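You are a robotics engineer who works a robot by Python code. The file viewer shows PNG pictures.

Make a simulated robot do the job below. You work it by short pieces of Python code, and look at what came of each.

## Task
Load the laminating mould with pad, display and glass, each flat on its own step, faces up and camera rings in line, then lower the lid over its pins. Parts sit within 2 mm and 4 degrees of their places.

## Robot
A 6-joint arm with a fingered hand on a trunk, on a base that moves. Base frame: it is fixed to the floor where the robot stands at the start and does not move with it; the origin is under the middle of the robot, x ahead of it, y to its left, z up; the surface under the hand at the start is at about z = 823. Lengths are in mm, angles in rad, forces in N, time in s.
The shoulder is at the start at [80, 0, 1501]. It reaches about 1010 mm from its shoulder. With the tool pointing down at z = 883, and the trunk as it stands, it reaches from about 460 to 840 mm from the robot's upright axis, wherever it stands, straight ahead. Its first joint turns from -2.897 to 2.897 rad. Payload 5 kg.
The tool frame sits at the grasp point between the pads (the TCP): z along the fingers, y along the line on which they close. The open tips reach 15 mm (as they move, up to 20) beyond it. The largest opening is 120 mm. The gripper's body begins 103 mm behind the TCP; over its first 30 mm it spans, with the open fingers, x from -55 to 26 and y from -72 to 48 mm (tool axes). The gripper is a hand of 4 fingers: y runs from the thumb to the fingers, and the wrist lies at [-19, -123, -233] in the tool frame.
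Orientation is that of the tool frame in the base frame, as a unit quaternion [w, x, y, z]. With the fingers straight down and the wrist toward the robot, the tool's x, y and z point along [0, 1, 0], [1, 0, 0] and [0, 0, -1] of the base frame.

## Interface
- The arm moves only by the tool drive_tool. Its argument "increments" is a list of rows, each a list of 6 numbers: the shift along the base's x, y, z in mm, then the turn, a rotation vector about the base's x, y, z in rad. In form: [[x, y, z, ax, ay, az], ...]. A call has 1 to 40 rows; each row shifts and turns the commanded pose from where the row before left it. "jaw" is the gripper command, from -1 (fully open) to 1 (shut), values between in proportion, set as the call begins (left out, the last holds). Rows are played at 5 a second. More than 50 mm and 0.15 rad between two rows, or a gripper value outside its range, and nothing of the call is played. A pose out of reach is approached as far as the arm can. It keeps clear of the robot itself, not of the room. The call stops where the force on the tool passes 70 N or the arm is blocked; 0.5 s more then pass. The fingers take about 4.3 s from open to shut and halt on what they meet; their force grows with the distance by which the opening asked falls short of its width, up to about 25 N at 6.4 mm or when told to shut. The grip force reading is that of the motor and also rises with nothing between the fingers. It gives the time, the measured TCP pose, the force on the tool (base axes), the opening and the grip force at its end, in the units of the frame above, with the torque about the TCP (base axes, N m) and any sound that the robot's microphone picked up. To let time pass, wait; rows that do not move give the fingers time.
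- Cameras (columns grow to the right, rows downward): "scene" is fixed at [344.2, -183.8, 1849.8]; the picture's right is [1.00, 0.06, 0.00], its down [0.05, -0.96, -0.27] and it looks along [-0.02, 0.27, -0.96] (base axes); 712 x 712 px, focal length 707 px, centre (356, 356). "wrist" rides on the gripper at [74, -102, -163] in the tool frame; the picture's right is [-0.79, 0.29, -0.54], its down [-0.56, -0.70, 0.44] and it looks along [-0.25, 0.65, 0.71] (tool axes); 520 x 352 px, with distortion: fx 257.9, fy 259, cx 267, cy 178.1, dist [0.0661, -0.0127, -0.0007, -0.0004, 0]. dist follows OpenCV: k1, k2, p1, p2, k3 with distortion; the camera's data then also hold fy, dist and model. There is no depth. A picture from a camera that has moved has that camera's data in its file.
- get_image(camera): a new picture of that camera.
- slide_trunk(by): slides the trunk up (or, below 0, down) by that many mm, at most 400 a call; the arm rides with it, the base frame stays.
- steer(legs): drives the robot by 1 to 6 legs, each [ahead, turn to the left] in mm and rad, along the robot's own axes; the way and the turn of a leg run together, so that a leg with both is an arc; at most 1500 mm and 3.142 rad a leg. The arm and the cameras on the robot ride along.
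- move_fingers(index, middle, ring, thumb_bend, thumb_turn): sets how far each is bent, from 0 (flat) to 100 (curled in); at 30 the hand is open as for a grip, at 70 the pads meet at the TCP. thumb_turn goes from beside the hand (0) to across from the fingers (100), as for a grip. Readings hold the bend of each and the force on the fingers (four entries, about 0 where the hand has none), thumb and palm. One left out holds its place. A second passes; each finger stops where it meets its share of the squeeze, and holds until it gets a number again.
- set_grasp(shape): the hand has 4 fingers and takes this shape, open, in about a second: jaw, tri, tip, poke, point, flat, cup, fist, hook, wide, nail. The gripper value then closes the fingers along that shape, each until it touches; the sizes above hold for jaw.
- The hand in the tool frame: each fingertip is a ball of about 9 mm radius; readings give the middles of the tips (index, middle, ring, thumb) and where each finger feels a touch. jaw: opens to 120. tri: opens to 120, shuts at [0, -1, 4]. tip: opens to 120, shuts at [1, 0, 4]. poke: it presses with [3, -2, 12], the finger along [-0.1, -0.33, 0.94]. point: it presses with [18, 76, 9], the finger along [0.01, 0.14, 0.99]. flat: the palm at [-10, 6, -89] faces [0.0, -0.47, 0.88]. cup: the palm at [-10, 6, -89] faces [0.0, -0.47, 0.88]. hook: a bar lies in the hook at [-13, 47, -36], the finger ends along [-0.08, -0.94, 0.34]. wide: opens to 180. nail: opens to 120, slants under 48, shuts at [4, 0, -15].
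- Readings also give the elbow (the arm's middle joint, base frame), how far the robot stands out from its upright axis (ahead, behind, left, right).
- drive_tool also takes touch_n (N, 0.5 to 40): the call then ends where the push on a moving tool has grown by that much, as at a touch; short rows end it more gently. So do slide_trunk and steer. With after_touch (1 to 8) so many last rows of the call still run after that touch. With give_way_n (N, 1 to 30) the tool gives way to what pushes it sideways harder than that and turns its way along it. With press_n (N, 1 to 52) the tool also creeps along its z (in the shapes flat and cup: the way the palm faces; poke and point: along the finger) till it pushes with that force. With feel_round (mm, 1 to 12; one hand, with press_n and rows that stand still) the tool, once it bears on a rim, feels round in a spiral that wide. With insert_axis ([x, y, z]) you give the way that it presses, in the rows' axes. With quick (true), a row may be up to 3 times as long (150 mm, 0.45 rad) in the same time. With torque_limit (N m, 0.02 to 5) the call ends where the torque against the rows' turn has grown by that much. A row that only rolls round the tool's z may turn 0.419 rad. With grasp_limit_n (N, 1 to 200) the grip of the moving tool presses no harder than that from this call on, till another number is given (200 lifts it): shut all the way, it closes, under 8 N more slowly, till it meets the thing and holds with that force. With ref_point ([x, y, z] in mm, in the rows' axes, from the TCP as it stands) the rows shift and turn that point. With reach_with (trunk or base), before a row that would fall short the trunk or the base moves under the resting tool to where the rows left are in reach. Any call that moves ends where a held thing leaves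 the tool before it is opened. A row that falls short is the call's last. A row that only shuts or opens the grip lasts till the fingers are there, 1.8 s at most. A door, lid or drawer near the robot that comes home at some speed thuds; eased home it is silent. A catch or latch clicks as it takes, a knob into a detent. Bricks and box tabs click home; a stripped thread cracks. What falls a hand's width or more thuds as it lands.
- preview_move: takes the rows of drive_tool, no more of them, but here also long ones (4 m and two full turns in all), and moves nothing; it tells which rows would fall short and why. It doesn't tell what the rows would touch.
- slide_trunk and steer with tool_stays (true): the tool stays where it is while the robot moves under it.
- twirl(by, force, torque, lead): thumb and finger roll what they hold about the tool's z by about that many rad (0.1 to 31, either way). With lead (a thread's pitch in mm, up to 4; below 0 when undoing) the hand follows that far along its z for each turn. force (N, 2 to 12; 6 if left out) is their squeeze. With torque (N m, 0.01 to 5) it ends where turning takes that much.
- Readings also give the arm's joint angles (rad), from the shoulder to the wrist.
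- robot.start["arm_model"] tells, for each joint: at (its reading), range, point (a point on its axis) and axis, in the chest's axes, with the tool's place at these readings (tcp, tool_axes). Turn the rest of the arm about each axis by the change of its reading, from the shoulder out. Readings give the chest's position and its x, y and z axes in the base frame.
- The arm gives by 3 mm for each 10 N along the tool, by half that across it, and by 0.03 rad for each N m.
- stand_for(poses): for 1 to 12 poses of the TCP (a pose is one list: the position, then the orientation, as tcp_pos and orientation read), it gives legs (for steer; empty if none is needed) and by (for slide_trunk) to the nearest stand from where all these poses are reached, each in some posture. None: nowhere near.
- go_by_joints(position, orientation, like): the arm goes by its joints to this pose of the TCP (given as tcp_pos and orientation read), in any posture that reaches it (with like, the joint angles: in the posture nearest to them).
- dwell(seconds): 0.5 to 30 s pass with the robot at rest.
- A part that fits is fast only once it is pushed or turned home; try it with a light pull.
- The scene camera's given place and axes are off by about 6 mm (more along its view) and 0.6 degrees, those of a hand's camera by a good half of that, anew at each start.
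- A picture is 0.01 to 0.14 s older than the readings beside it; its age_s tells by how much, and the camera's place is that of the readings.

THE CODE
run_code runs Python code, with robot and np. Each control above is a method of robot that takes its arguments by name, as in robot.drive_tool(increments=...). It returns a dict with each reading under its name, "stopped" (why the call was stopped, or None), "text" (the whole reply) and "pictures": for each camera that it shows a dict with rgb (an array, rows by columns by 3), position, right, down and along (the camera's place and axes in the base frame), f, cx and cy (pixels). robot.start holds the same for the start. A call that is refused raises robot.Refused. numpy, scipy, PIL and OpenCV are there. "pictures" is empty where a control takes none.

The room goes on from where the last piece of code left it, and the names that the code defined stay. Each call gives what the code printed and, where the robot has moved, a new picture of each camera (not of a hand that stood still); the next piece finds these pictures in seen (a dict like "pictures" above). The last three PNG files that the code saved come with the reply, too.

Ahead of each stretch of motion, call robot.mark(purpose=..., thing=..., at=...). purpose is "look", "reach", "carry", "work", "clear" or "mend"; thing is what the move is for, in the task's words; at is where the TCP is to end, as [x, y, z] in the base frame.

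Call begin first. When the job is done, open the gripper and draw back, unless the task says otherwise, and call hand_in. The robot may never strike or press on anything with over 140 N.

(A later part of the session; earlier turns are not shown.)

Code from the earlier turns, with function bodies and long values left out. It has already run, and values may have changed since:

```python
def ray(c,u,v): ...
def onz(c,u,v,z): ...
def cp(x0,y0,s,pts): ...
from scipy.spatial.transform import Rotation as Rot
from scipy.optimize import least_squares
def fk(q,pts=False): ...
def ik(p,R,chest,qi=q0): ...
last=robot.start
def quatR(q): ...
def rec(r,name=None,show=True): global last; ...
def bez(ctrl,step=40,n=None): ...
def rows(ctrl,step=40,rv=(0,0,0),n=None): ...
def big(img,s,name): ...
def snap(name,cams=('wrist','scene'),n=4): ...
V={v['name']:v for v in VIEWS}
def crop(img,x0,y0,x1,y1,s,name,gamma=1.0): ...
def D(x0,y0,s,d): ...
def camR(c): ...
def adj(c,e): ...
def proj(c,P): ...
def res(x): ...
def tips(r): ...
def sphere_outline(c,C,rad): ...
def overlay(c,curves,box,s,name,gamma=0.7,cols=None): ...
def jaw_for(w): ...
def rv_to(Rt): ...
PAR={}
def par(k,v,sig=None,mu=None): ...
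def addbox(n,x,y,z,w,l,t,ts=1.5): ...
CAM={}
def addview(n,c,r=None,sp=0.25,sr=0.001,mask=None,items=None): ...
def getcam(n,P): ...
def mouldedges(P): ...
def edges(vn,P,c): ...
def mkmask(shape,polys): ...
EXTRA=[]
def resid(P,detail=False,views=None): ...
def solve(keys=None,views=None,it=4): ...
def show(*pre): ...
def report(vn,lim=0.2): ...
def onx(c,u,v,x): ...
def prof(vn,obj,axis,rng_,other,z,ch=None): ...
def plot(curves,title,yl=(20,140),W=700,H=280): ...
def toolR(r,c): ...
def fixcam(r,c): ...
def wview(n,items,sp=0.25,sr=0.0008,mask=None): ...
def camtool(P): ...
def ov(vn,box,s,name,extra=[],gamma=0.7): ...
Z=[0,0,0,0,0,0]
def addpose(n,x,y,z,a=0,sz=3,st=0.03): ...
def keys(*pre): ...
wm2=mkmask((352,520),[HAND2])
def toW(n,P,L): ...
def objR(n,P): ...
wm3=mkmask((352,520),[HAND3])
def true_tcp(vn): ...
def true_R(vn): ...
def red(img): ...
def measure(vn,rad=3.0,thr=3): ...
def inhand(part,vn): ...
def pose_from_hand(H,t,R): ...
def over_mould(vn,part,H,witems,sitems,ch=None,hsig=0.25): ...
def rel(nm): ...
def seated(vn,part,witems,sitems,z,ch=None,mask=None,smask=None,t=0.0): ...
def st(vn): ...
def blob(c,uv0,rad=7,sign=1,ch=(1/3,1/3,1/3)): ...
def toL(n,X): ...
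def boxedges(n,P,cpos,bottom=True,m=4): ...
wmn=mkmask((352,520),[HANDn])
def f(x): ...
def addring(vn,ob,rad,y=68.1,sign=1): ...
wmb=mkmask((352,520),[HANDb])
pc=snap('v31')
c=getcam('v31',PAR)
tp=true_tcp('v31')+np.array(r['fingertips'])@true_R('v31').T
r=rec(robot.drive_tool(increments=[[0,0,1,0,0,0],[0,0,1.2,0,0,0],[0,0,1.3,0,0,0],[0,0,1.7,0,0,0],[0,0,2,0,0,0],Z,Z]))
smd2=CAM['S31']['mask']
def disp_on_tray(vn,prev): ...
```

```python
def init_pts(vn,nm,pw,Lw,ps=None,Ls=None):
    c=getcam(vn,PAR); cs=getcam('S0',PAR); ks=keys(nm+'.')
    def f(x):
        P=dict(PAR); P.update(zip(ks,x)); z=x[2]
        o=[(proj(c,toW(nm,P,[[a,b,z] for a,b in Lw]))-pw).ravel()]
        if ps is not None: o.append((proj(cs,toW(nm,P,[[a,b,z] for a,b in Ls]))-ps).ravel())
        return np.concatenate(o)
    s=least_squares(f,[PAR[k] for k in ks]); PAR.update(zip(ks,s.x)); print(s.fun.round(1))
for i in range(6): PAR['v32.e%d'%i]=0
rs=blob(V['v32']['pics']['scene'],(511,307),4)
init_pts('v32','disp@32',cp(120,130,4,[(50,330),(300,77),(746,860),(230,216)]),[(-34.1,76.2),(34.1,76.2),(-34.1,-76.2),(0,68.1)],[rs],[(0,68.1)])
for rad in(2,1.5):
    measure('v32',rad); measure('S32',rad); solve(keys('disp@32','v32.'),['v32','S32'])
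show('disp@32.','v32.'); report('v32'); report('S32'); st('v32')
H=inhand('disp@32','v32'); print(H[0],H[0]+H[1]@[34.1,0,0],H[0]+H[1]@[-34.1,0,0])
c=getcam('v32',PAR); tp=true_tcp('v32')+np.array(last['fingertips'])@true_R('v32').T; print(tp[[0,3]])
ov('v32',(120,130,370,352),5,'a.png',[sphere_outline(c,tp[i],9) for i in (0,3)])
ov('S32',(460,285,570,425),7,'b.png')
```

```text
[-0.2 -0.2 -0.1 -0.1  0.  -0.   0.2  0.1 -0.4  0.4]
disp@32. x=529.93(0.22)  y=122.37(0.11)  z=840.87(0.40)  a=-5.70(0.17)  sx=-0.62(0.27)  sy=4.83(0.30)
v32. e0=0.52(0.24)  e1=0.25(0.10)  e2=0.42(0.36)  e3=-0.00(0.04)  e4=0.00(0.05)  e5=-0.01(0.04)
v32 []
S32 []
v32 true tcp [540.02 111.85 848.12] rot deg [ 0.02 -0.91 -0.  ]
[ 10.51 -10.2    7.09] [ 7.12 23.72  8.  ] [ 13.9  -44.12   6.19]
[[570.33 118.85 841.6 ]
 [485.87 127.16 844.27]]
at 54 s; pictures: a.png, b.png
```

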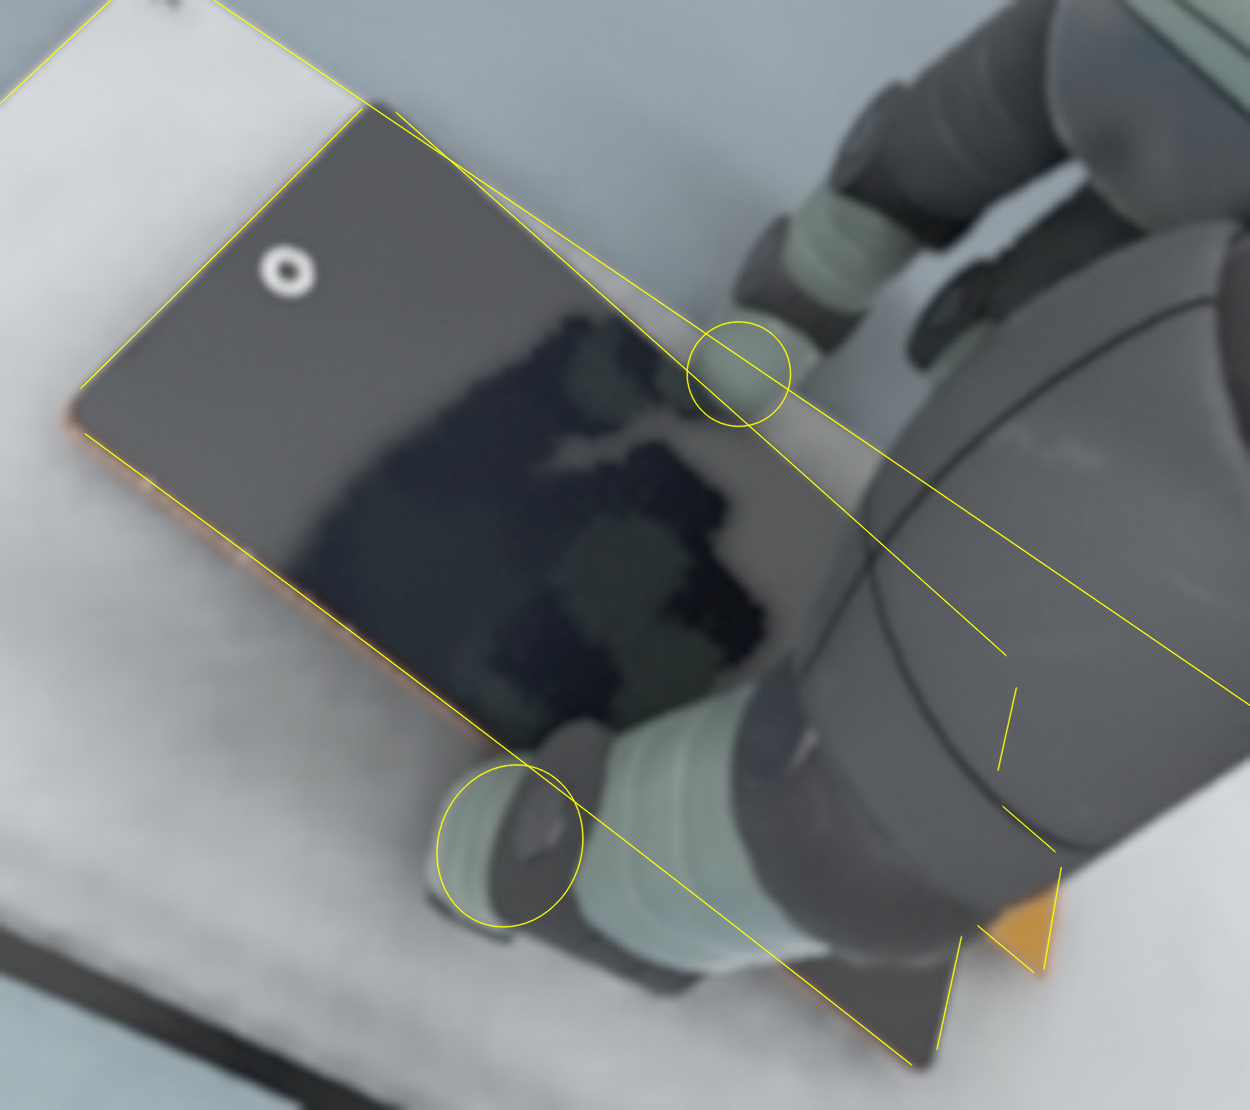

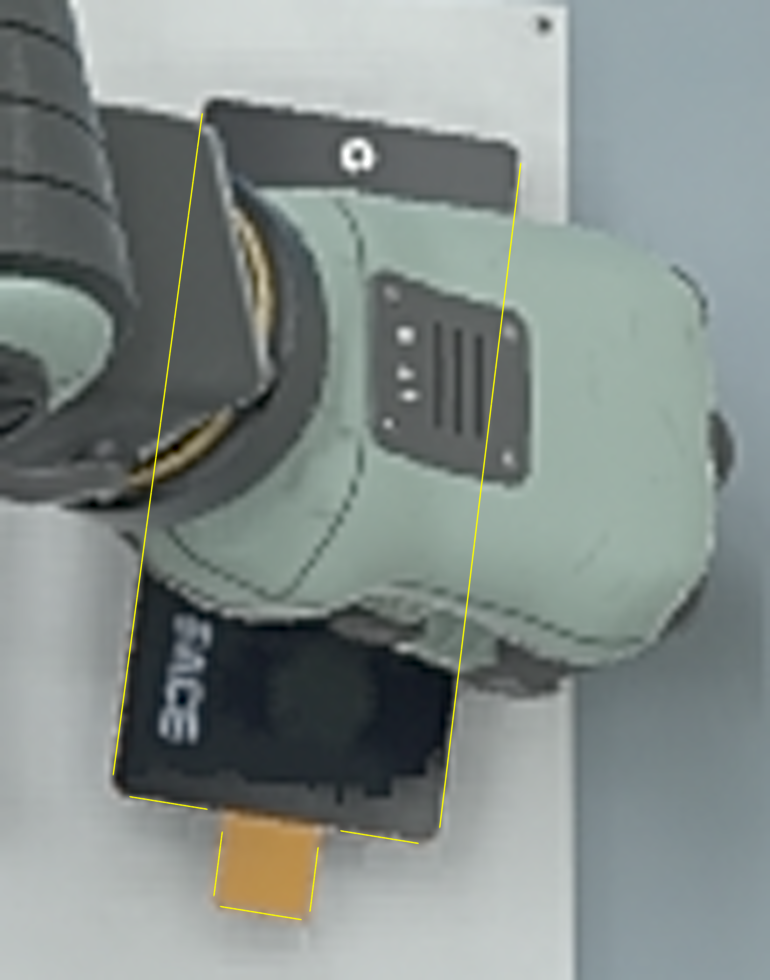

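```python
robot.mark(purpose='mend',thing='display',at=[531,120,854])
r=rec(robot.drive_tool(increments=[[0,0,-1.6,0,0,0],[0,0,-1.6,0,0,0],[0,0,-1.3,0,0,0]],touch_n=2.5)); print(r['bend'],r.get('touch'))
r=rec(robot.move_fingers(index=49,thumb_bend=39)); print(r['bend'],r.get('touch'))
disp_on_tray('v33','v31')
```

```text
{'stopped': None, 'time': 55.2, 'tcp_pos': [541.0, 111.5, 842.2], 'orientation': [0.005, 0.707, 0.707, 0.005], 'wrist_force': [-0.4, 0.5, -0.9], 'ft_torque': [0.02, -0.03, -0.03], 'width': 69.8, 'gripper_force': 1.8, 'finger forces': [2.0, 0.0, 0.0, 0.1, 2.0, 0.1], 'fingertips': [[7.0, 30.2, 7.0], [-12.1, -2.4, -69.2], [-32.9, -4.1, -77.8], [15.3, -54.2, 3.0]]}
[54.0, 100.0, 100.0, 41.0, 94.0] [[7.6, 24.2, 7.1], None, None, [13.8, -44.8, 6.2]]
{'stopped': None, 'time': 56.5, 'tcp_pos': [541.0, 111.6, 842.4], 'orientation': [0.005, 0.707, 0.707, 0.005], 'wrist_force': [0.0, 0.9, 1.1], 'ft_torque': [0.04, -0.03, 0.04], 'width': 81.2, 'gripper_force': 0.0, 'finger forces': [0.0, 0.0, 0.0, 0.0, 0.1, 0.0], 'fingertips': [[7.8, 38.9, 5.4], [-12.1, -2.4, -69.2], [-32.9, -4.1, -77.8], [8.4, -56.1, 3.9]]}
[49.0, 100.0, 100.0, 38.0, 96.0] None
disp@33. x=530.34(0.20)  y=121.61(0.11)  z=836.23(0.37)  a=-5.30(0.13)  sx=-0.31(0.26)  sy=-0.12(0.27)
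v33. e0=-0.47(0.23)  e1=-0.23(0.10)  e2=0.97(0.34)  e3=0.00(0.04)  e4=-0.00(0.05)  e5=-0.01(0.04)
v33 []
S33 []
v33 true tcp [540.53 111.37 843.37] rot deg [ 0.05 -0.84 -0.01]
in hand [ 9.34 -9.17  5.31] -> [ 10.23 -10.3    6.99] [-0.14  0.02  1.66]
at 56 s; pictures: scene, wrist, a.png
```

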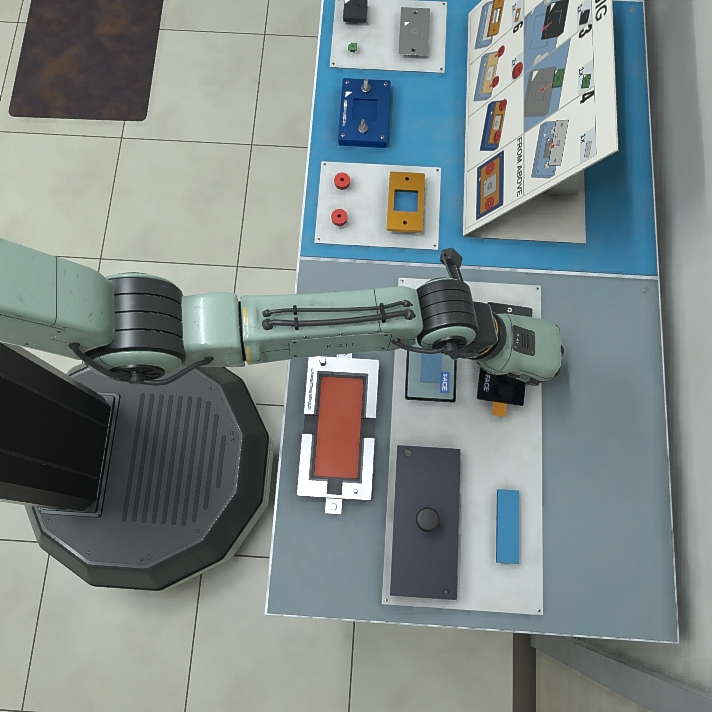

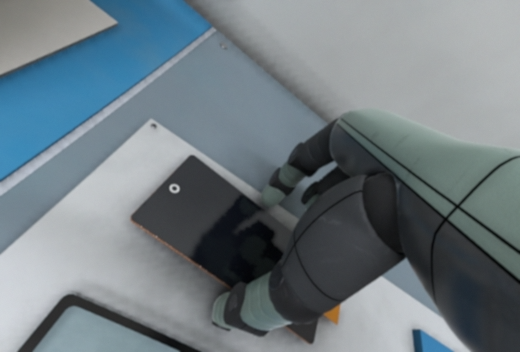

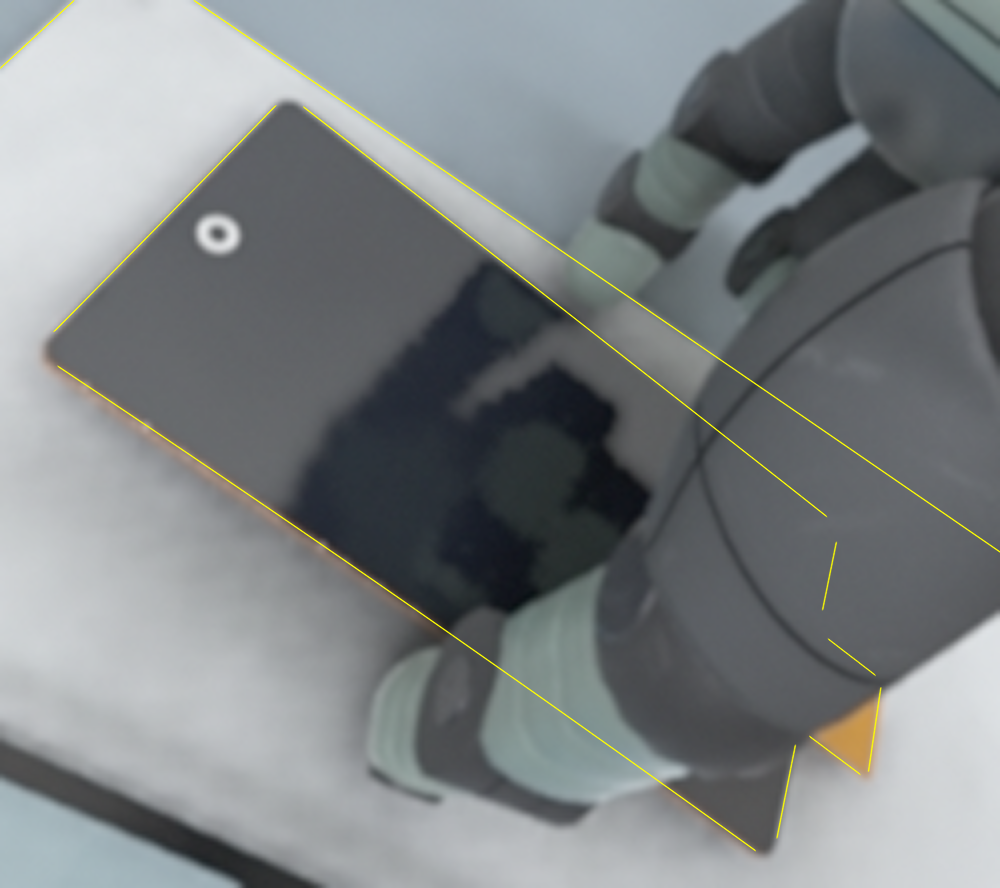

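```python
p=true_tcp('v33'); tgt=np.array([530.8,122.0,861])
r=rec(robot.drive_tool(increments=rows([p,p+[0,0,17],p+[0,0,18],tgt],rv=[0,0,0],n=6)[:3]))
Rw=rows([p,p+[0,0,17],p+[0,0,18],tgt],n=6)[3:]
for w,f_ in zip(Rw,(0.4,0.4,0.2)): w[3:]=[0,0.011*f_,float(np.radians(-5.3))*f_]
r=rec(robot.drive_tool(increments=Rw))
r=rec(robot.set_grasp(shape='nail')); print(r['bend'])
r=rec(robot.drive_tool(increments=[Z],jaw=jaw_for(78))); print(r['bend'])
pc=snap('v34')
crop(pc['wrist']['rgb'],120,130,370,352,5,'a.png',0.6)
```

```text
{'stopped': None, 'time': 57.6, 'tcp_pos': [540.2, 112.9, 857.7], 'orientation': [0.005, 0.707, 0.707, 0.005], 'wrist_force': [0.1, 0.5, 0.1], 'ft_torque': [0.01, 0.01, 0.0], 'width': 84.5, 'gripper_force': 0.1, 'finger forces': [0.0, 0.1, 0.0, 0.0, 0.1, 0.0], 'fingertips': [[7.4, 42.0, 5.9], [-12.1, -2.4, -69.2], [-32.9, -4.1, -77.8], [6.3, -57.1, 5.0]]}
{'stopped': None, 'time': 58.6, 'tcp_pos': [531.1, 120.7, 860.7], 'orientation': [0.004, 0.738, 0.674, 0.003], 'wrist_force': [0.0, -0.2, 0.6], 'ft_torque': [-0.01, 0.02, -0.01], 'width': 84.5, 'gripper_force': 0.0, 'finger forces': [0.0, 0.0, 0.0, 0.1, 0.1, 0.0], 'fingertips': [[7.4, 42.0, 5.9], [-12.1, -2.4, -69.2], [-32.9, -4.1, -77.8], [6.3, -57.1, 5.0]]}
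{'stopped': None, 'time': 59.5, 'tcp_pos': [531.3, 120.7, 860.5], 'orientation': [0.004, 0.738, 0.674, 0.003], 'wrist_force': [-0.3, 0.8, -0.4], 'ft_torque': [0.0, -0.01, -0.01], 'width': 115.3, 'gripper_force': 0.0, 'finger forces': [0.0, 0.0, 0.0, 0.0, 0.0, 0.0], 'fingertips': [[0.8, 69.3, 3.3], [-11.8, -3.7, -57.5], [-33.1, -8.4, -68.2], [-1.2, -69.8, 3.3]]}
[30.0, 94.0, 96.0, 33.0, 97.0]
{'stopped': None, 'time': 61.2, 'tcp_pos': [531.2, 120.7, 860.6], 'orientation': [0.004, 0.738, 0.674, 0.003], 'wrist_force': [-0.1, -0.9, -0.5], 'ft_torque': [-0.01, 0.01, 0.0], 'width': 76.1, 'gripper_force': 0.1, 'finger forces': [0.0, 0.0, 0.0, 0.1, 0.0, 0.0], 'fingertips': [[-0.6, 46.9, 5.0], [-11.9, -4.2, -56.2], [-33.0, -8.2, -65.9], [0.7, -47.0, 4.5]]}
[44.0, 93.0, 95.0, 45.0, 100.0]
at 61 s; pictures: scene, wrist, a.png
```

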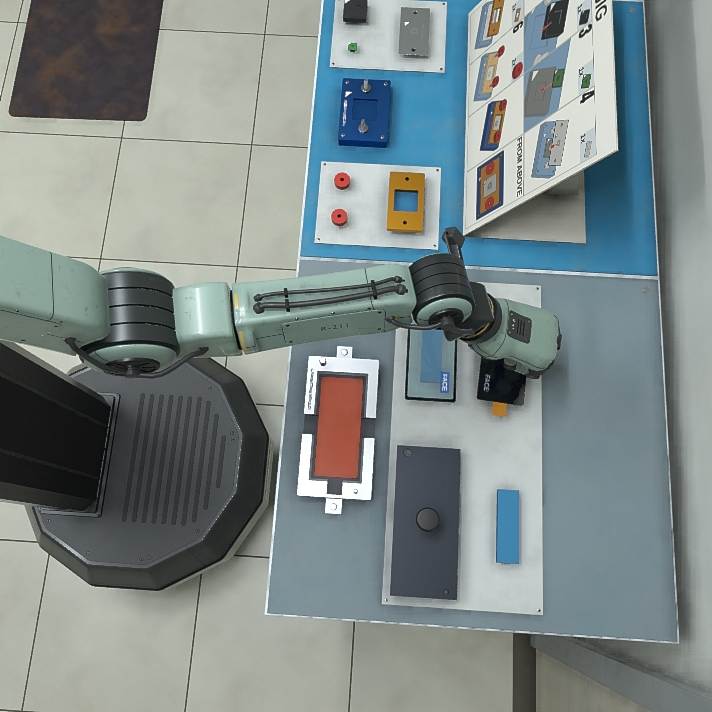

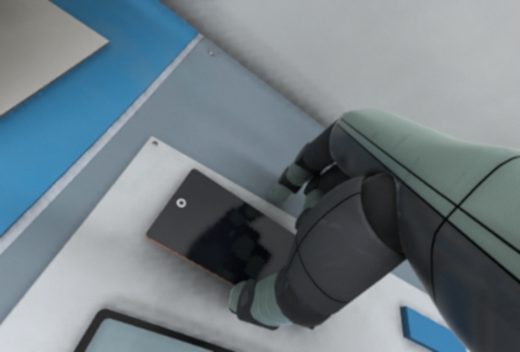

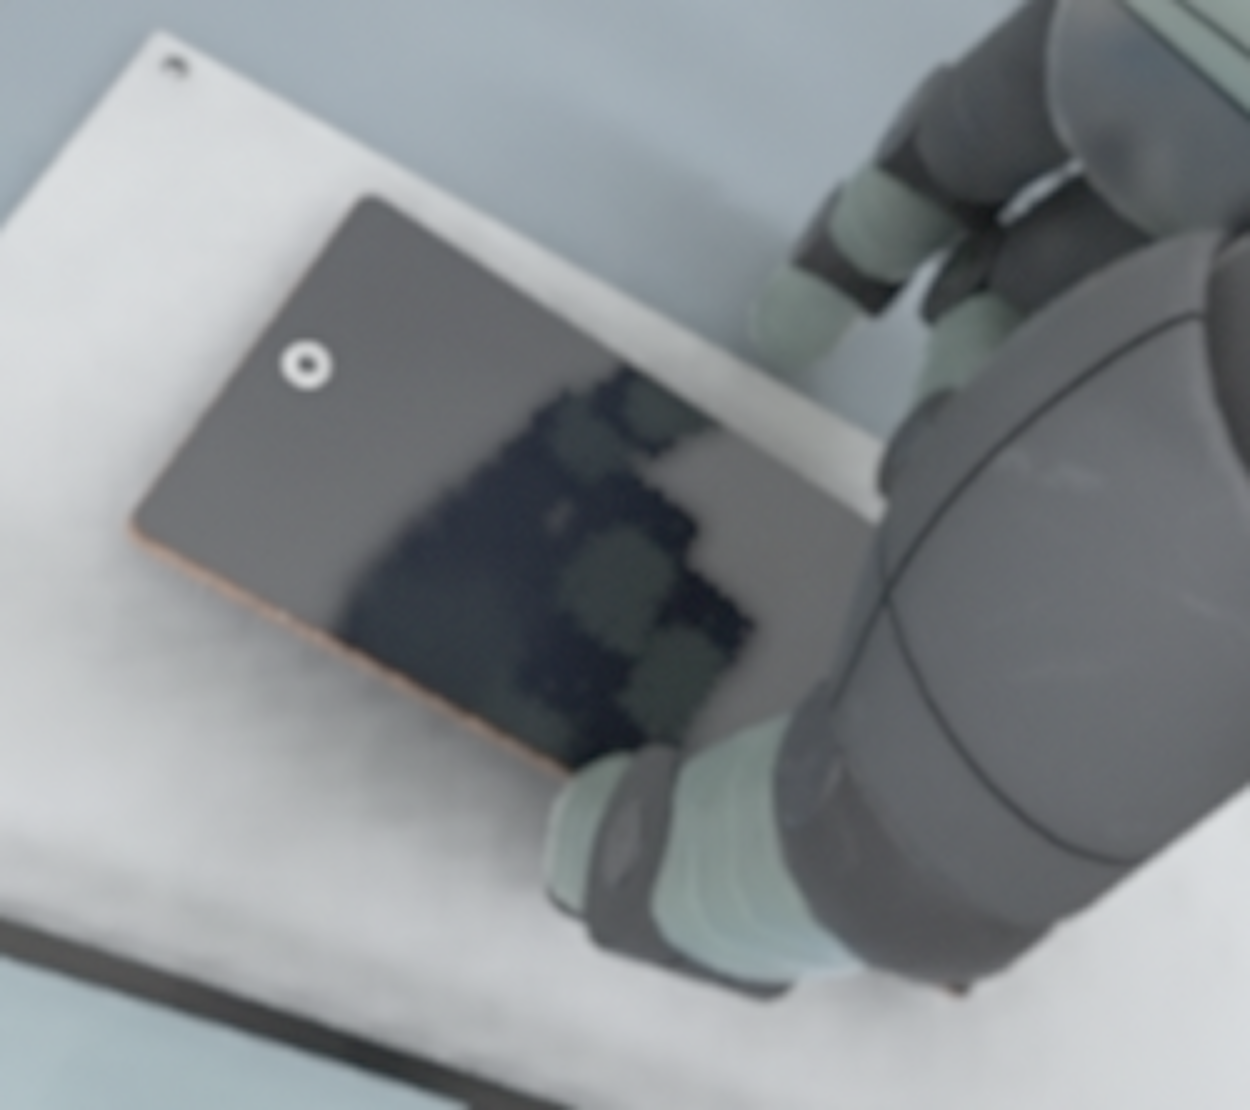

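```python
def locate(vn,items,mask,cams=('wrist',)):
    if vn not in V: snap(vn,cams=cams)
    wview(vn,items,sp=0.8,mask=mask); EXTRA[:]=[]
    for rad in(4,2,1.5):
        measure(vn,rad); solve(keys(vn+'.'),[vn])
    report(vn); st(vn)
    tp=true_tcp(vn)+np.array(V[vn]['r']['fingertips'])@true_R(vn).T
    return tp
for k,v in (('z',PAR['disp.z']),('sx',0),('sy',0)): par('disp@33.'+k,v,0.2 if k=='z' else 0.001)
solve(keys('disp@33','v33.'),['v33','S33']); show('disp@33.')
DI=['disp@33:x','disp@33:y+','tray:x+','tray:y+']
tp=locate('v34',DI,wm3); print(toL('disp@33',tp[[0,3]]),toL('disp@33',true_tcp('v34')))
tgt=toW('disp@33',PAR,[0.4,0.0,854]); d=tgt-true_tcp('v34'); print(d)
r=rec(robot.drive_tool(increments=rows([[0,0,0],d],n=4),jaw=jaw_for(57))); print(r['bend'])
tp=locate('v35',DI,wm2); print(toL('disp@33',tp[[0,3]]),toL('disp@33',true_tcp('v35')))
crop(V['v35']['pics']['wrist']['rgb'],120,130,370,352,5,'a.png',0.6)
```

```text
disp@33. x=530.27(0.12)  y=121.59(0.09)  z=836.32(0.17)  a=-5.24(0.07)  sx=-0.03(0.05)  sy=-0.03(0.05)
v34 []
v34 true tcp [531.73 121.61 860.95] rot deg [-0.05 -0.51 -5.19]
[[ 48.38  -0.41  20.08]
 [-45.52   0.81  19.69]] [ 1.44  0.15 24.64]
[-1.05 -0.06 -6.95]
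{'stopped': None, 'time': 62.4, 'tcp_pos': [530.7, 121.1, 855.4], 'orientation': [0.004, 0.738, 0.674, 0.003], 'wrist_force': [0.4, -0.2, 0.6], 'ft_torque': [-0.01, 0.04, 0.03], 'width': 58.3, 'gripper_force': 0.1, 'finger forces': [0.0, 0.0, 0.1, 0.1, 0.1, 0.1], 'fingertips': [[0.7, 34.3, -6.9], [-12.3, -3.7, -58.7], [-32.7, -7.6, -69.1], [0.6, -33.9, -8.3]]}
[59.0, 95.0, 97.0, 45.0, 100.0]
v35 []
v35 true tcp [529.95 121.53 854.66] rot deg [-0.07 -0.54 -5.15]
[[ 33.9    0.67  25.58]
 [-34.31   0.46  26.3 ]] [-0.32 -0.09 18.34]
at 62 s; pictures: scene, wrist, a.png
```

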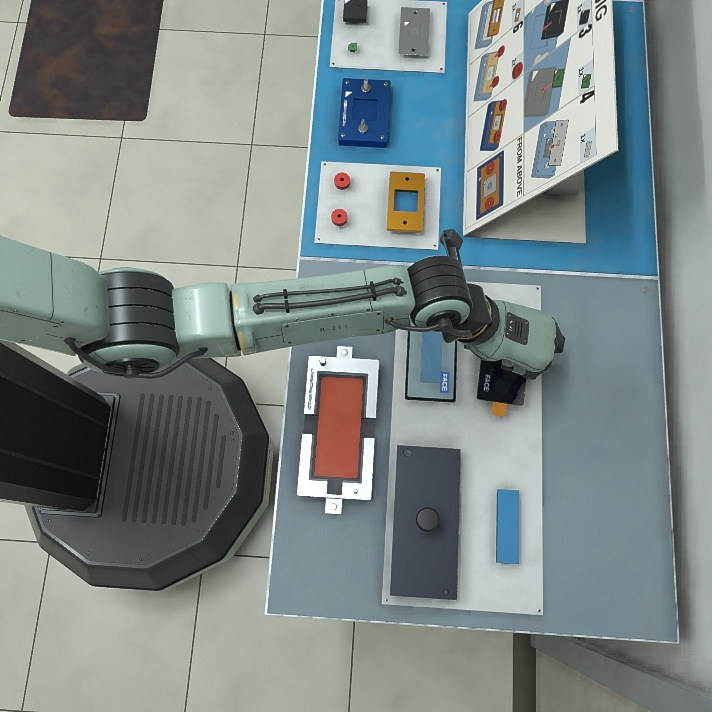

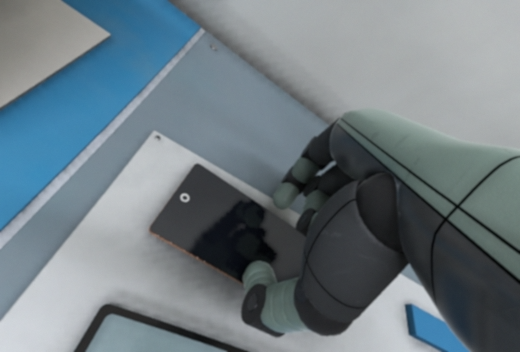

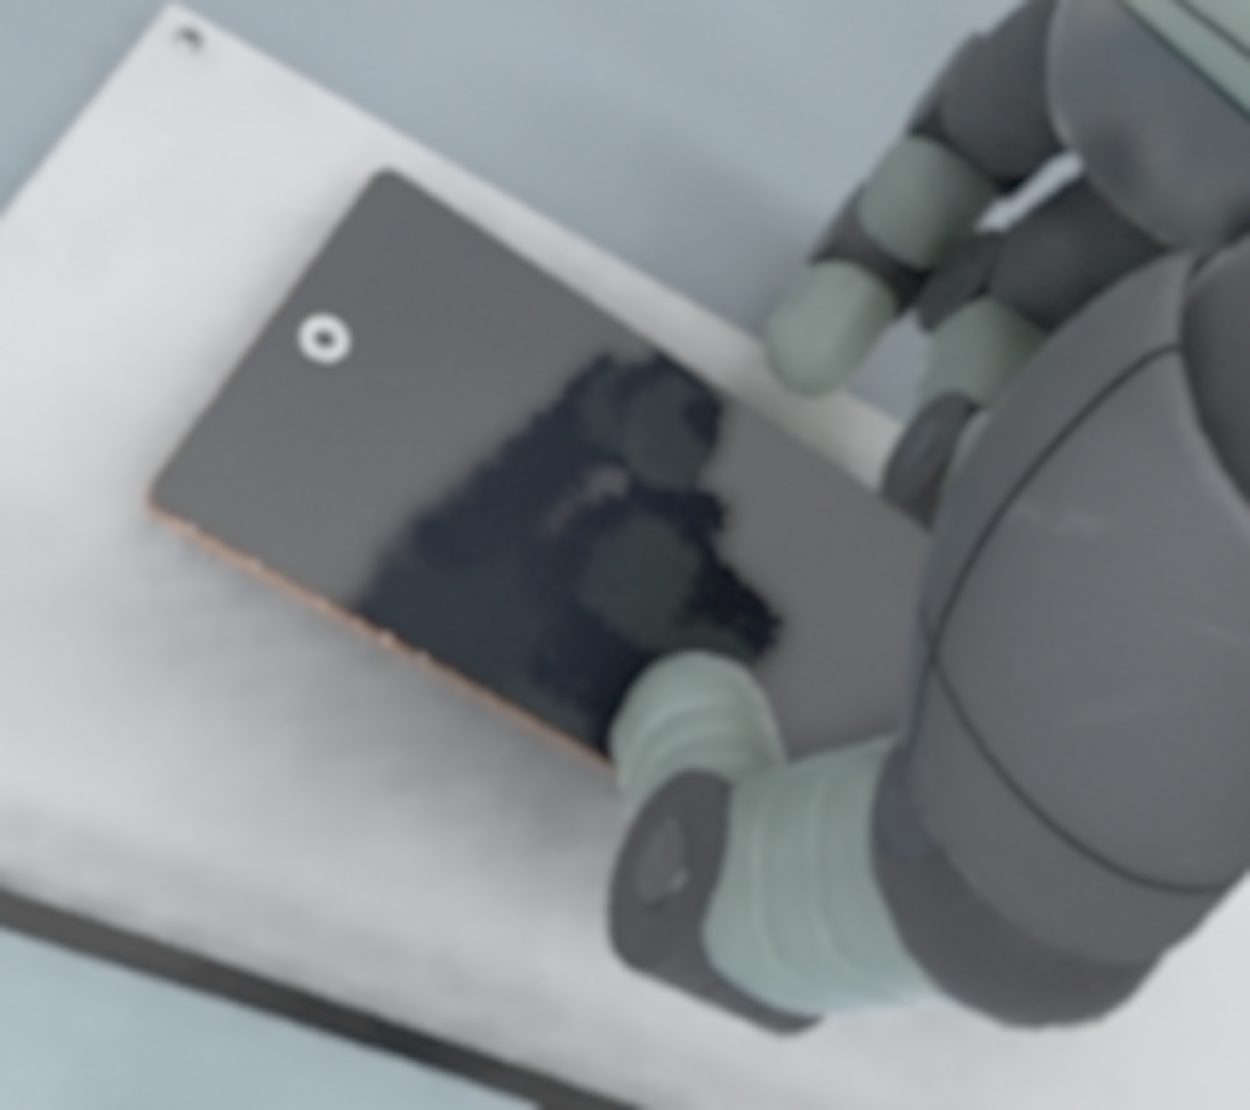

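```python
tgt=toW('disp@33',PAR,[0.6,4.5,857]); d=tgt-true_tcp('v35'); print(d)
robot.mark(purpose='mend',thing='display',at=[float(tgt[0]),float(tgt[1]),848.5])
r=rec(robot.drive_tool(increments=rows([[0,0,0],d],n=3)))
r=rec(robot.set_grasp(shape='tip'))
r=rec(robot.drive_tool(increments=[Z],jaw=jaw_for(54))); print(r['bend'])
tp=locate('v36',DI,wm2); print(toL('disp@33',tp[[0,3]]),toL('disp@33',true_tcp('v36')))
```

```text
[1.34 4.49 2.34]
{'stopped': None, 'time': 63.3, 'tcp_pos': [529.9, 125.9, 855.9], 'orientation': [0.004, 0.738, 0.674, 0.002], 'wrist_force': [0.5, -0.3, -0.4], 'ft_torque': [-0.01, 0.0, 0.01], 'width': 56.9, 'gripper_force': 0.1, 'finger forces': [0.0, 0.1, 0.0, 0.0, 0.0, 0.0], 'fingertips': [[1.3, 37.8, -6.7], [-12.2, -3.8, -56.1], [-33.3, -8.2, -66.4], [0.9, -37.7, -8.8]]}
{'stopped': None, 'time': 64.2, 'tcp_pos': [529.7, 125.7, 855.9], 'orientation': [0.004, 0.738, 0.674, 0.003], 'wrist_force': [-0.5, 0.4, 0.2], 'ft_torque': [-0.01, 0.03, -0.02], 'width': 107.2, 'gripper_force': 0.2, 'finger forces': [0.1, 0.0, 0.0, 0.0, 0.0, 0.0], 'fingertips': [[-0.6, 64.6, 4.4], [-12.2, -3.8, -56.1], [-33.3, -8.2, -66.4], [-0.2, -66.7, 2.9]]}
{'stopped': None, 'time': 66.5, 'tcp_pos': [529.8, 125.7, 855.9], 'orientation': [0.004, 0.738, 0.674, 0.003], 'wrist_force': [0.5, -0.5, -0.7], 'ft_torque': [-0.02, 0.0, 0.02], 'width': 52.9, 'gripper_force': 0.0, 'finger forces': [0.0, 0.0, 0.1, 0.0, 0.0, 0.0], 'fingertips': [[0.9, 32.8, 4.9], [-11.7, -2.8, -56.9], [-33.0, -8.5, -67.5], [-0.4, -36.9, 2.7]]}
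[53.0, 94.0, 96.0, 51.0, 100.0]
v36 []
v36 true tcp [530.4  126.08 855.73] rot deg [-0.02 -0.6  -5.19]
[[ 32.56   5.41  14.87]
 [-37.16   4.04  16.31]] [-0.29  4.48 19.41]
at 67 s; pictures: scene, wrist
```

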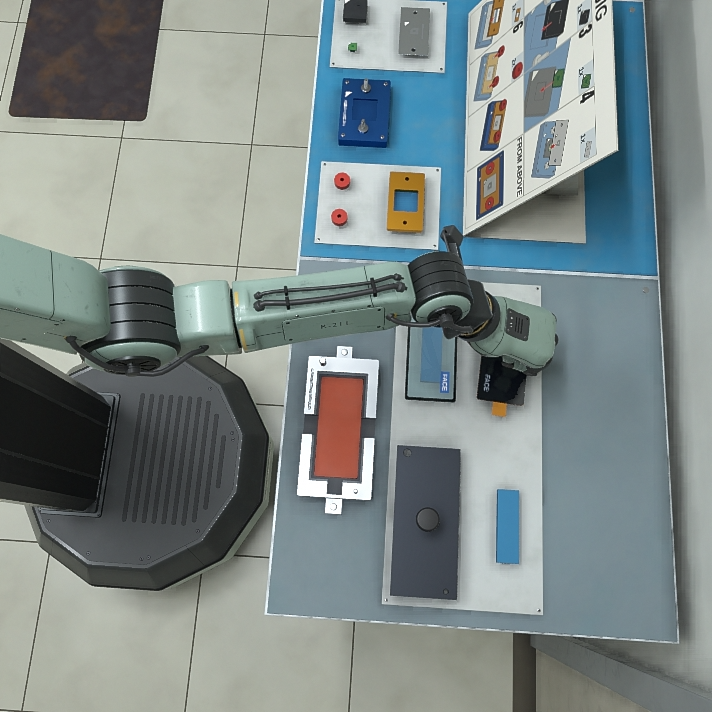

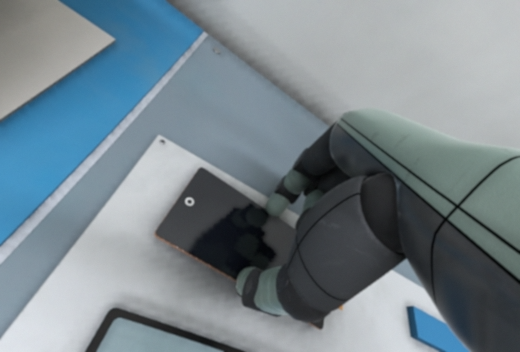

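```python
r=rec(robot.dwell(seconds=0.6)); print(r['bend'])
tp=locate('v37',DI,wm2); print(toL('disp@33',tp[[0,3]]),toL('disp@33',true_tcp('v37')))
c=getcam('v37',PAR)
ov('v37',(200,150,340,330),6,'a.png',[sphere_outline(c,tp[i],9) for i in (0,3)])
a,b=V['v24']['pics']['wrist']['avg'].mean(2),V['v37']['pics']['wrist']['avg'].mean(2); a=a/a[120:160,380:480].mean()*100; b=b/b[120:160,380:480].mean()*100
crop(np.dstack([a,b,b]),200,150,340,330,6,'b.png',0.7)
```

```text
{'stopped': None, 'time': 67.2, 'tcp_pos': [529.8, 125.7, 855.9], 'orientation': [0.004, 0.738, 0.674, 0.003], 'wrist_force': [-0.3, 0.1, -0.8], 'ft_torque': [-0.02, -0.01, 0.01], 'width': 53.9, 'gripper_force': 0.1, 'finger forces': [0.1, 0.0, 0.0, 0.0, 0.0, 0.0], 'fingertips': [[0.2, 35.8, 5.6], [-12.7, -3.7, -55.2], [-33.4, -7.9, -65.4], [0.7, -36.6, 4.1]]}
[52.0, 93.0, 95.0, 52.0, 100.0]
v37 []
v37 true tcp [530.4  126.08 855.72] rot deg [-0.02 -0.6  -5.19]
[[ 35.57   4.72  14.2 ]
 [-36.84   5.14  14.91]] [-0.29  4.48 19.41]
at 67 s; pictures: scene, wrist, a.png, b.png
```

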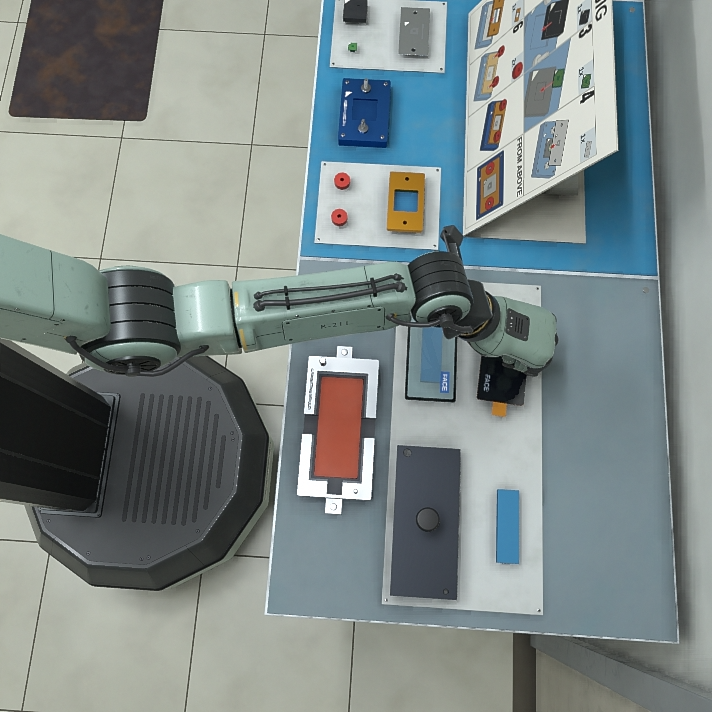

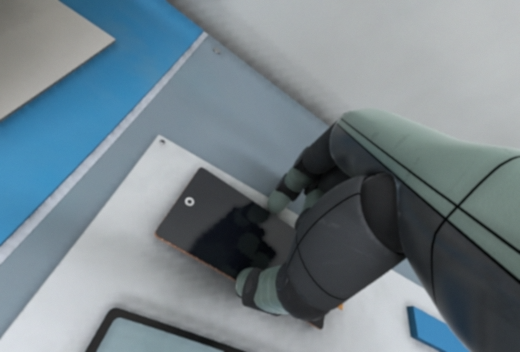

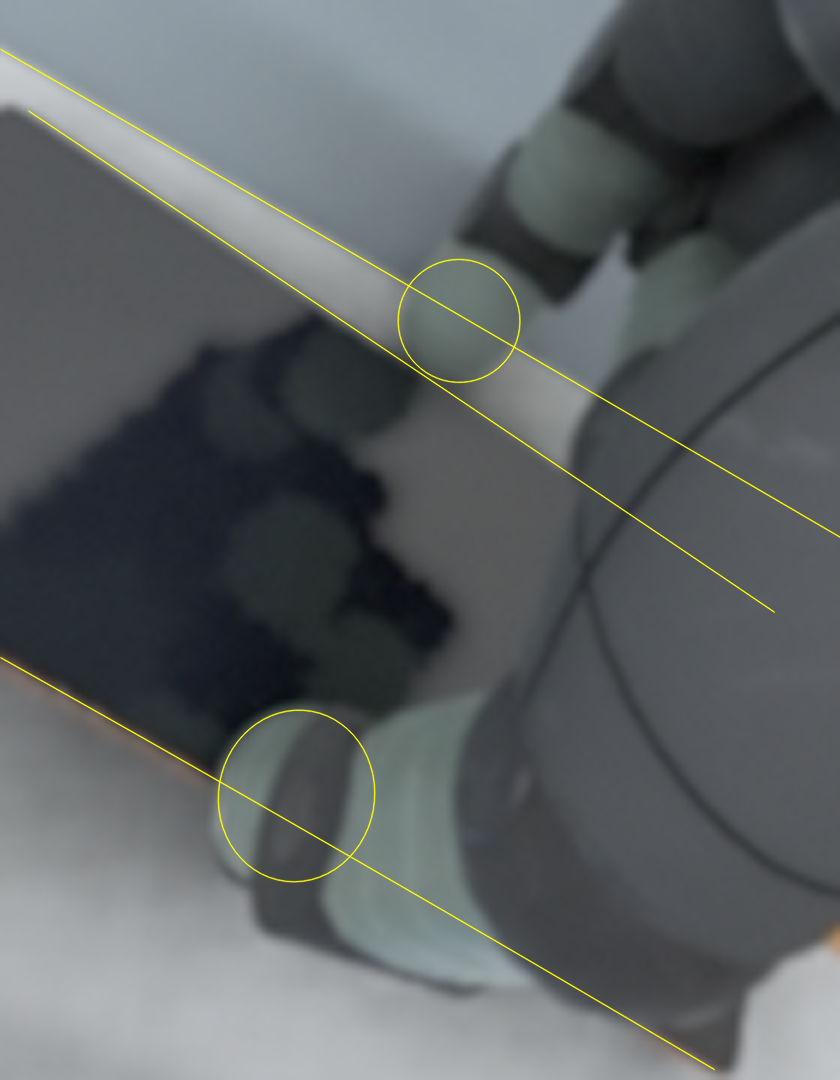

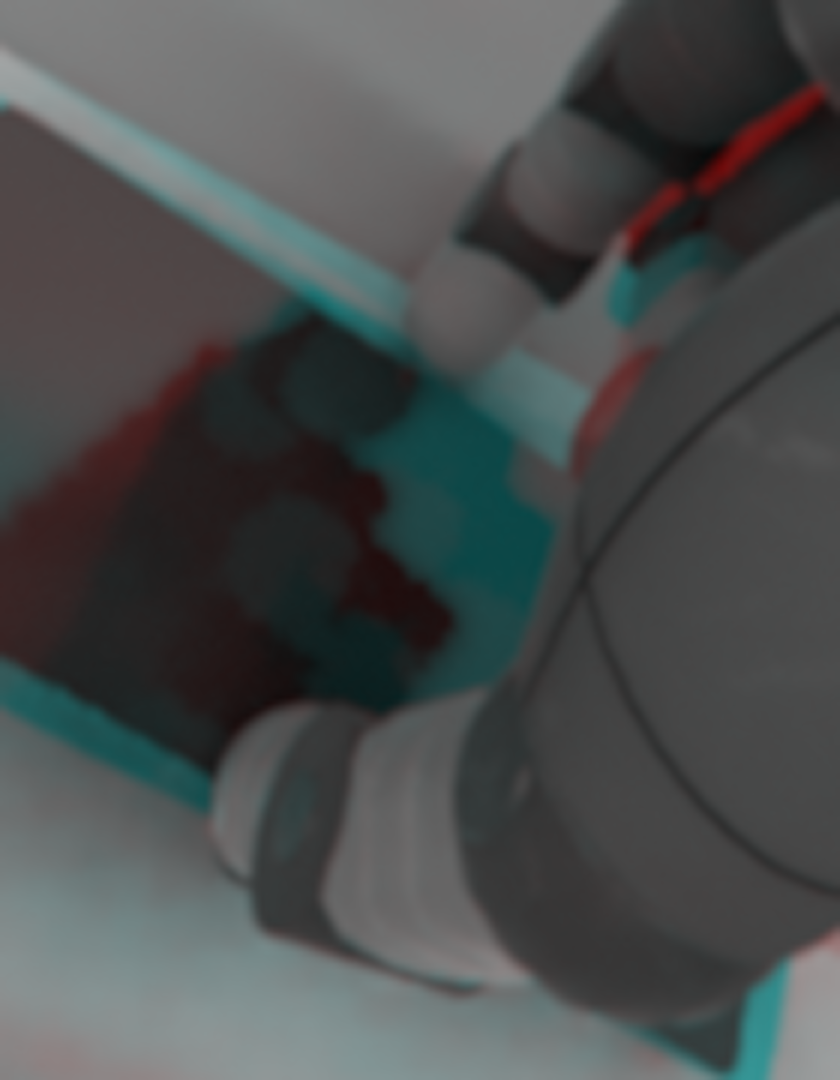

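```python
Rw=[[0.9,-0.1,-1.3,0,0,0],[0.4,0,-1.7,0,0,0],[0,0,-1.3,0,0,0]]+[[0,0,-0.7,0,0,0]]*6
r=rec(robot.drive_tool(increments=Rw,touch_n=2.5)); print(r['bend'],r.get('touch'))
wmb=wmn; smd2=mkmask((712,712),[[[440,260],[500,290],[530,295],[570,300],[570,380],[520,378],[500,367],[440,365]]])
def disp_rest(vn,prevobj,part='disp',witems=('x','y','t'),sitems=('x','y-','t')):
    pc=snap(vn); nm=part+'@'+vn[1:]; sn='S'+vn[1:]
    wview(vn,[nm+':'+e for e in witems]+['tray:x+','tray:y+'],sp=0.8,mask=wmb); CAM[vn]['held']=nm
    addpose(nm,*[PAR[prevobj+'.'+k] for k in'xyz'],a=PAR[prevobj+'.a'],st=0.1)
    addview(sn,pc['scene'],mask=smd2,items=[nm+':'+e for e in sitems])
    EXTRA[:]=[]; fn=addring(vn,nm,8)
    for rad in(4,3,2,1.5):
        measure(vn,rad); measure(sn,min(rad,3)); solve(keys(nm,vn+'.'),[vn,sn])
    show(nm+'.',vn+'.'); report(vn); report(sn); st(vn); print(inhand(nm,vn)[0])
    ov(vn,(120,130,370,352),4,'a.png')
disp_rest('v38','disp@33')
```

```text
{'stopped': "stopped in row 9: the force on the tool changed by as much as was asked; the commanded pose now lies on the row's line, as far along as the tool got", 'time': 69.6, 'tcp_pos': [532.7, 126.6, 849.4], 'orientation': [0.004, 0.738, 0.674, 0.003], 'wrist_force': [0.1, -0.4, 0.9], 'ft_torque': [-0.04, 0.0, 0.03], 'width': 54.0, 'gripper_force': 0.1, 'finger forces': [0.4, 0.0, 0.0, 0.0, 0.7, 0.0], 'fingertips': [[0.2, 35.8, 5.6], [-12.7, -3.7, -55.2], [-33.4, -7.9, -65.4], [0.7, -37.3, 3.6]]}
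[51.0, 93.0, 95.0, 52.0, 100.0] [[0.2, 32.4, 12.4], None, None, [0.0, -36.7, 13.1]]
disp@38. x=530.26(0.21)  y=121.44(0.11)  z=836.30(0.41)  a=-5.31(0.16)  sx=1.12(0.37)  sy=0.03(0.36)
v38. e0=-0.05(0.24)  e1=-0.43(0.08)  e2=0.45(0.35)  e3=-0.00(0.04)  e4=0.00(0.05)  e5=-0.02(0.04)
v38 []
S38 []
v38 true tcp [532.65 126.17 849.85] rot deg [-0.03 -0.54 -5.17]
[-4.93 -2.09 13.54]
at 70 s; pictures: scene, wrist, a.png
```

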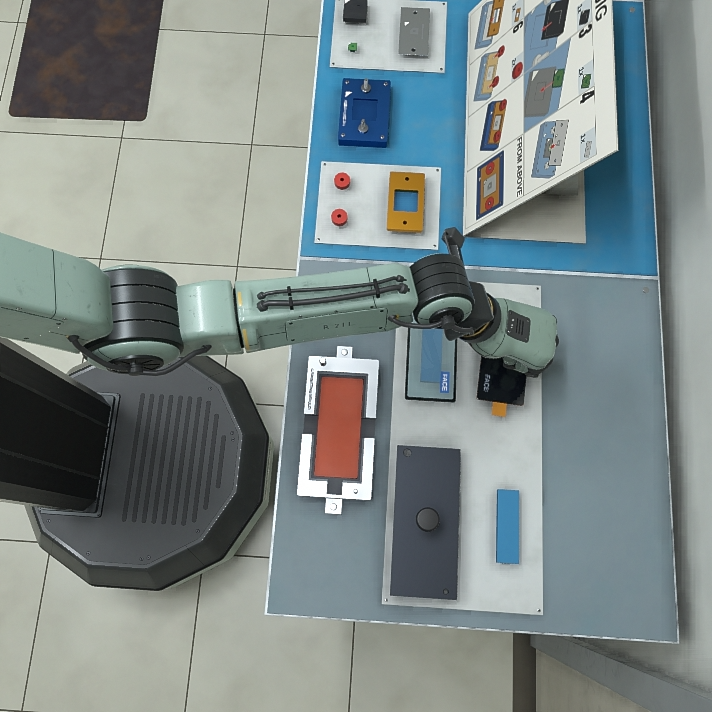

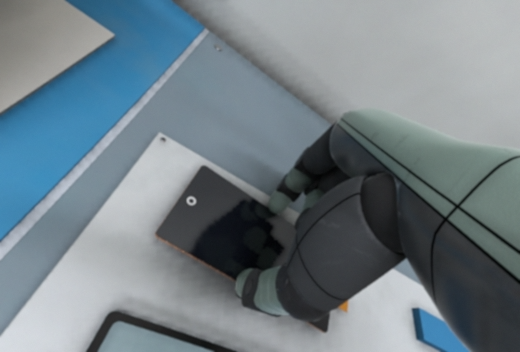

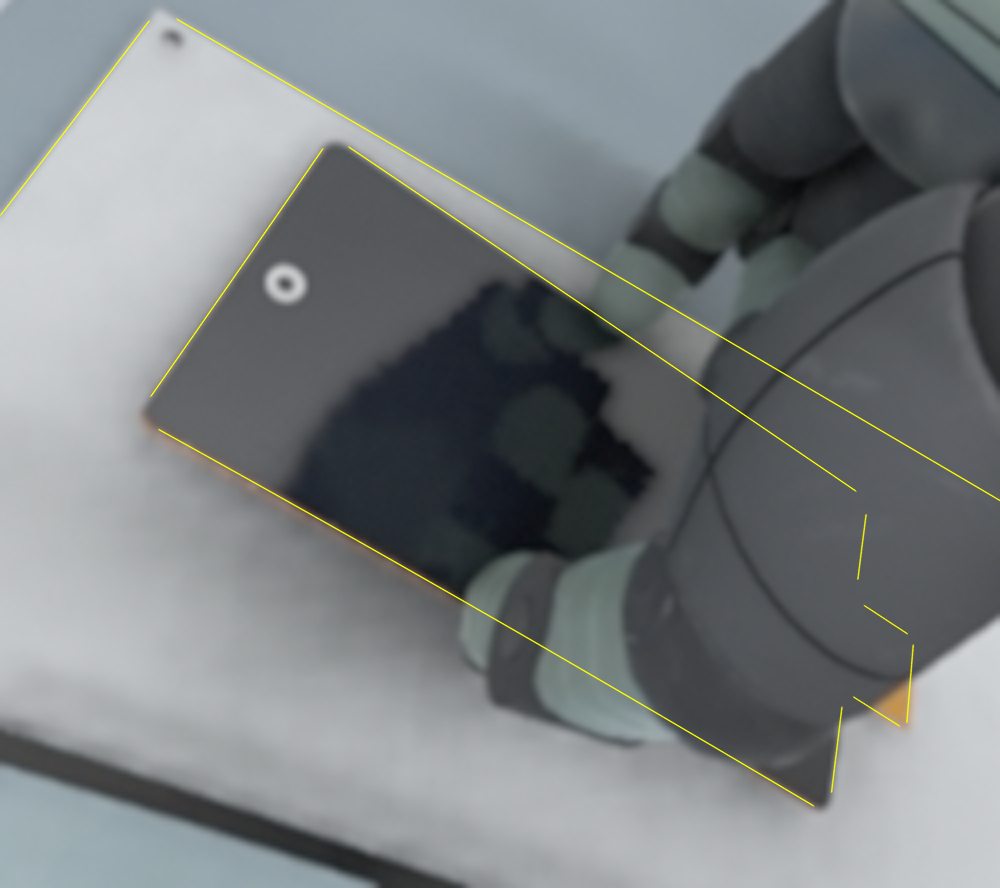

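```python
r=rec(robot.drive_tool(increments=[[0,0,-0.7,0,0,0],Z,Z,Z,Z,Z],jaw=jaw_for(37),grasp_limit_n=7)); print(r['bend'],r.get('touch'),r.get('mean force'))
disp_rest('v39','disp@38')
```

```text
{'stopped': None, 'time': 71.8, 'tcp_pos': [532.2, 126.0, 850.5], 'orientation': [0.004, 0.739, 0.674, 0.004], 'wrist_force': [-1.3, 0.4, 3.6], 'ft_torque': [0.01, 0.04, -0.03], 'width': 44.0, 'gripper_force': 6.8, 'finger forces': [5.8, 0.1, 0.1, 0.0, 6.8, 0.0], 'fingertips': [[0.1, 31.2, 5.0], [-11.7, -3.1, -69.1], [-32.7, -5.9, -76.4], [0.2, -34.6, 3.6]]}
[55.0, 100.0, 100.0, 55.0, 100.0] [[-5.4, 32.5, 14.1], None, None, [-4.3, -35.3, 13.6]] [-0.54, -0.31, 3.31]
disp@39. x=530.56(0.22)  y=121.47(0.11)  z=836.05(0.41)  a=-5.18(0.16)  sx=0.08(0.35)  sy=-0.33(0.35)
v39. e0=0.31(0.25)  e1=-0.01(0.08)  e2=0.10(0.36)  e3=-0.00(0.04)  e4=0.00(0.05)  e5=-0.01(0.04)
v39 []
S39 []
v39 true tcp [532.51 125.99 850.6 ] rot deg [-0.   -0.6  -5.24]
[-4.69 -1.68 14.53]
at 72 s; pictures: scene, wrist, a.png
```

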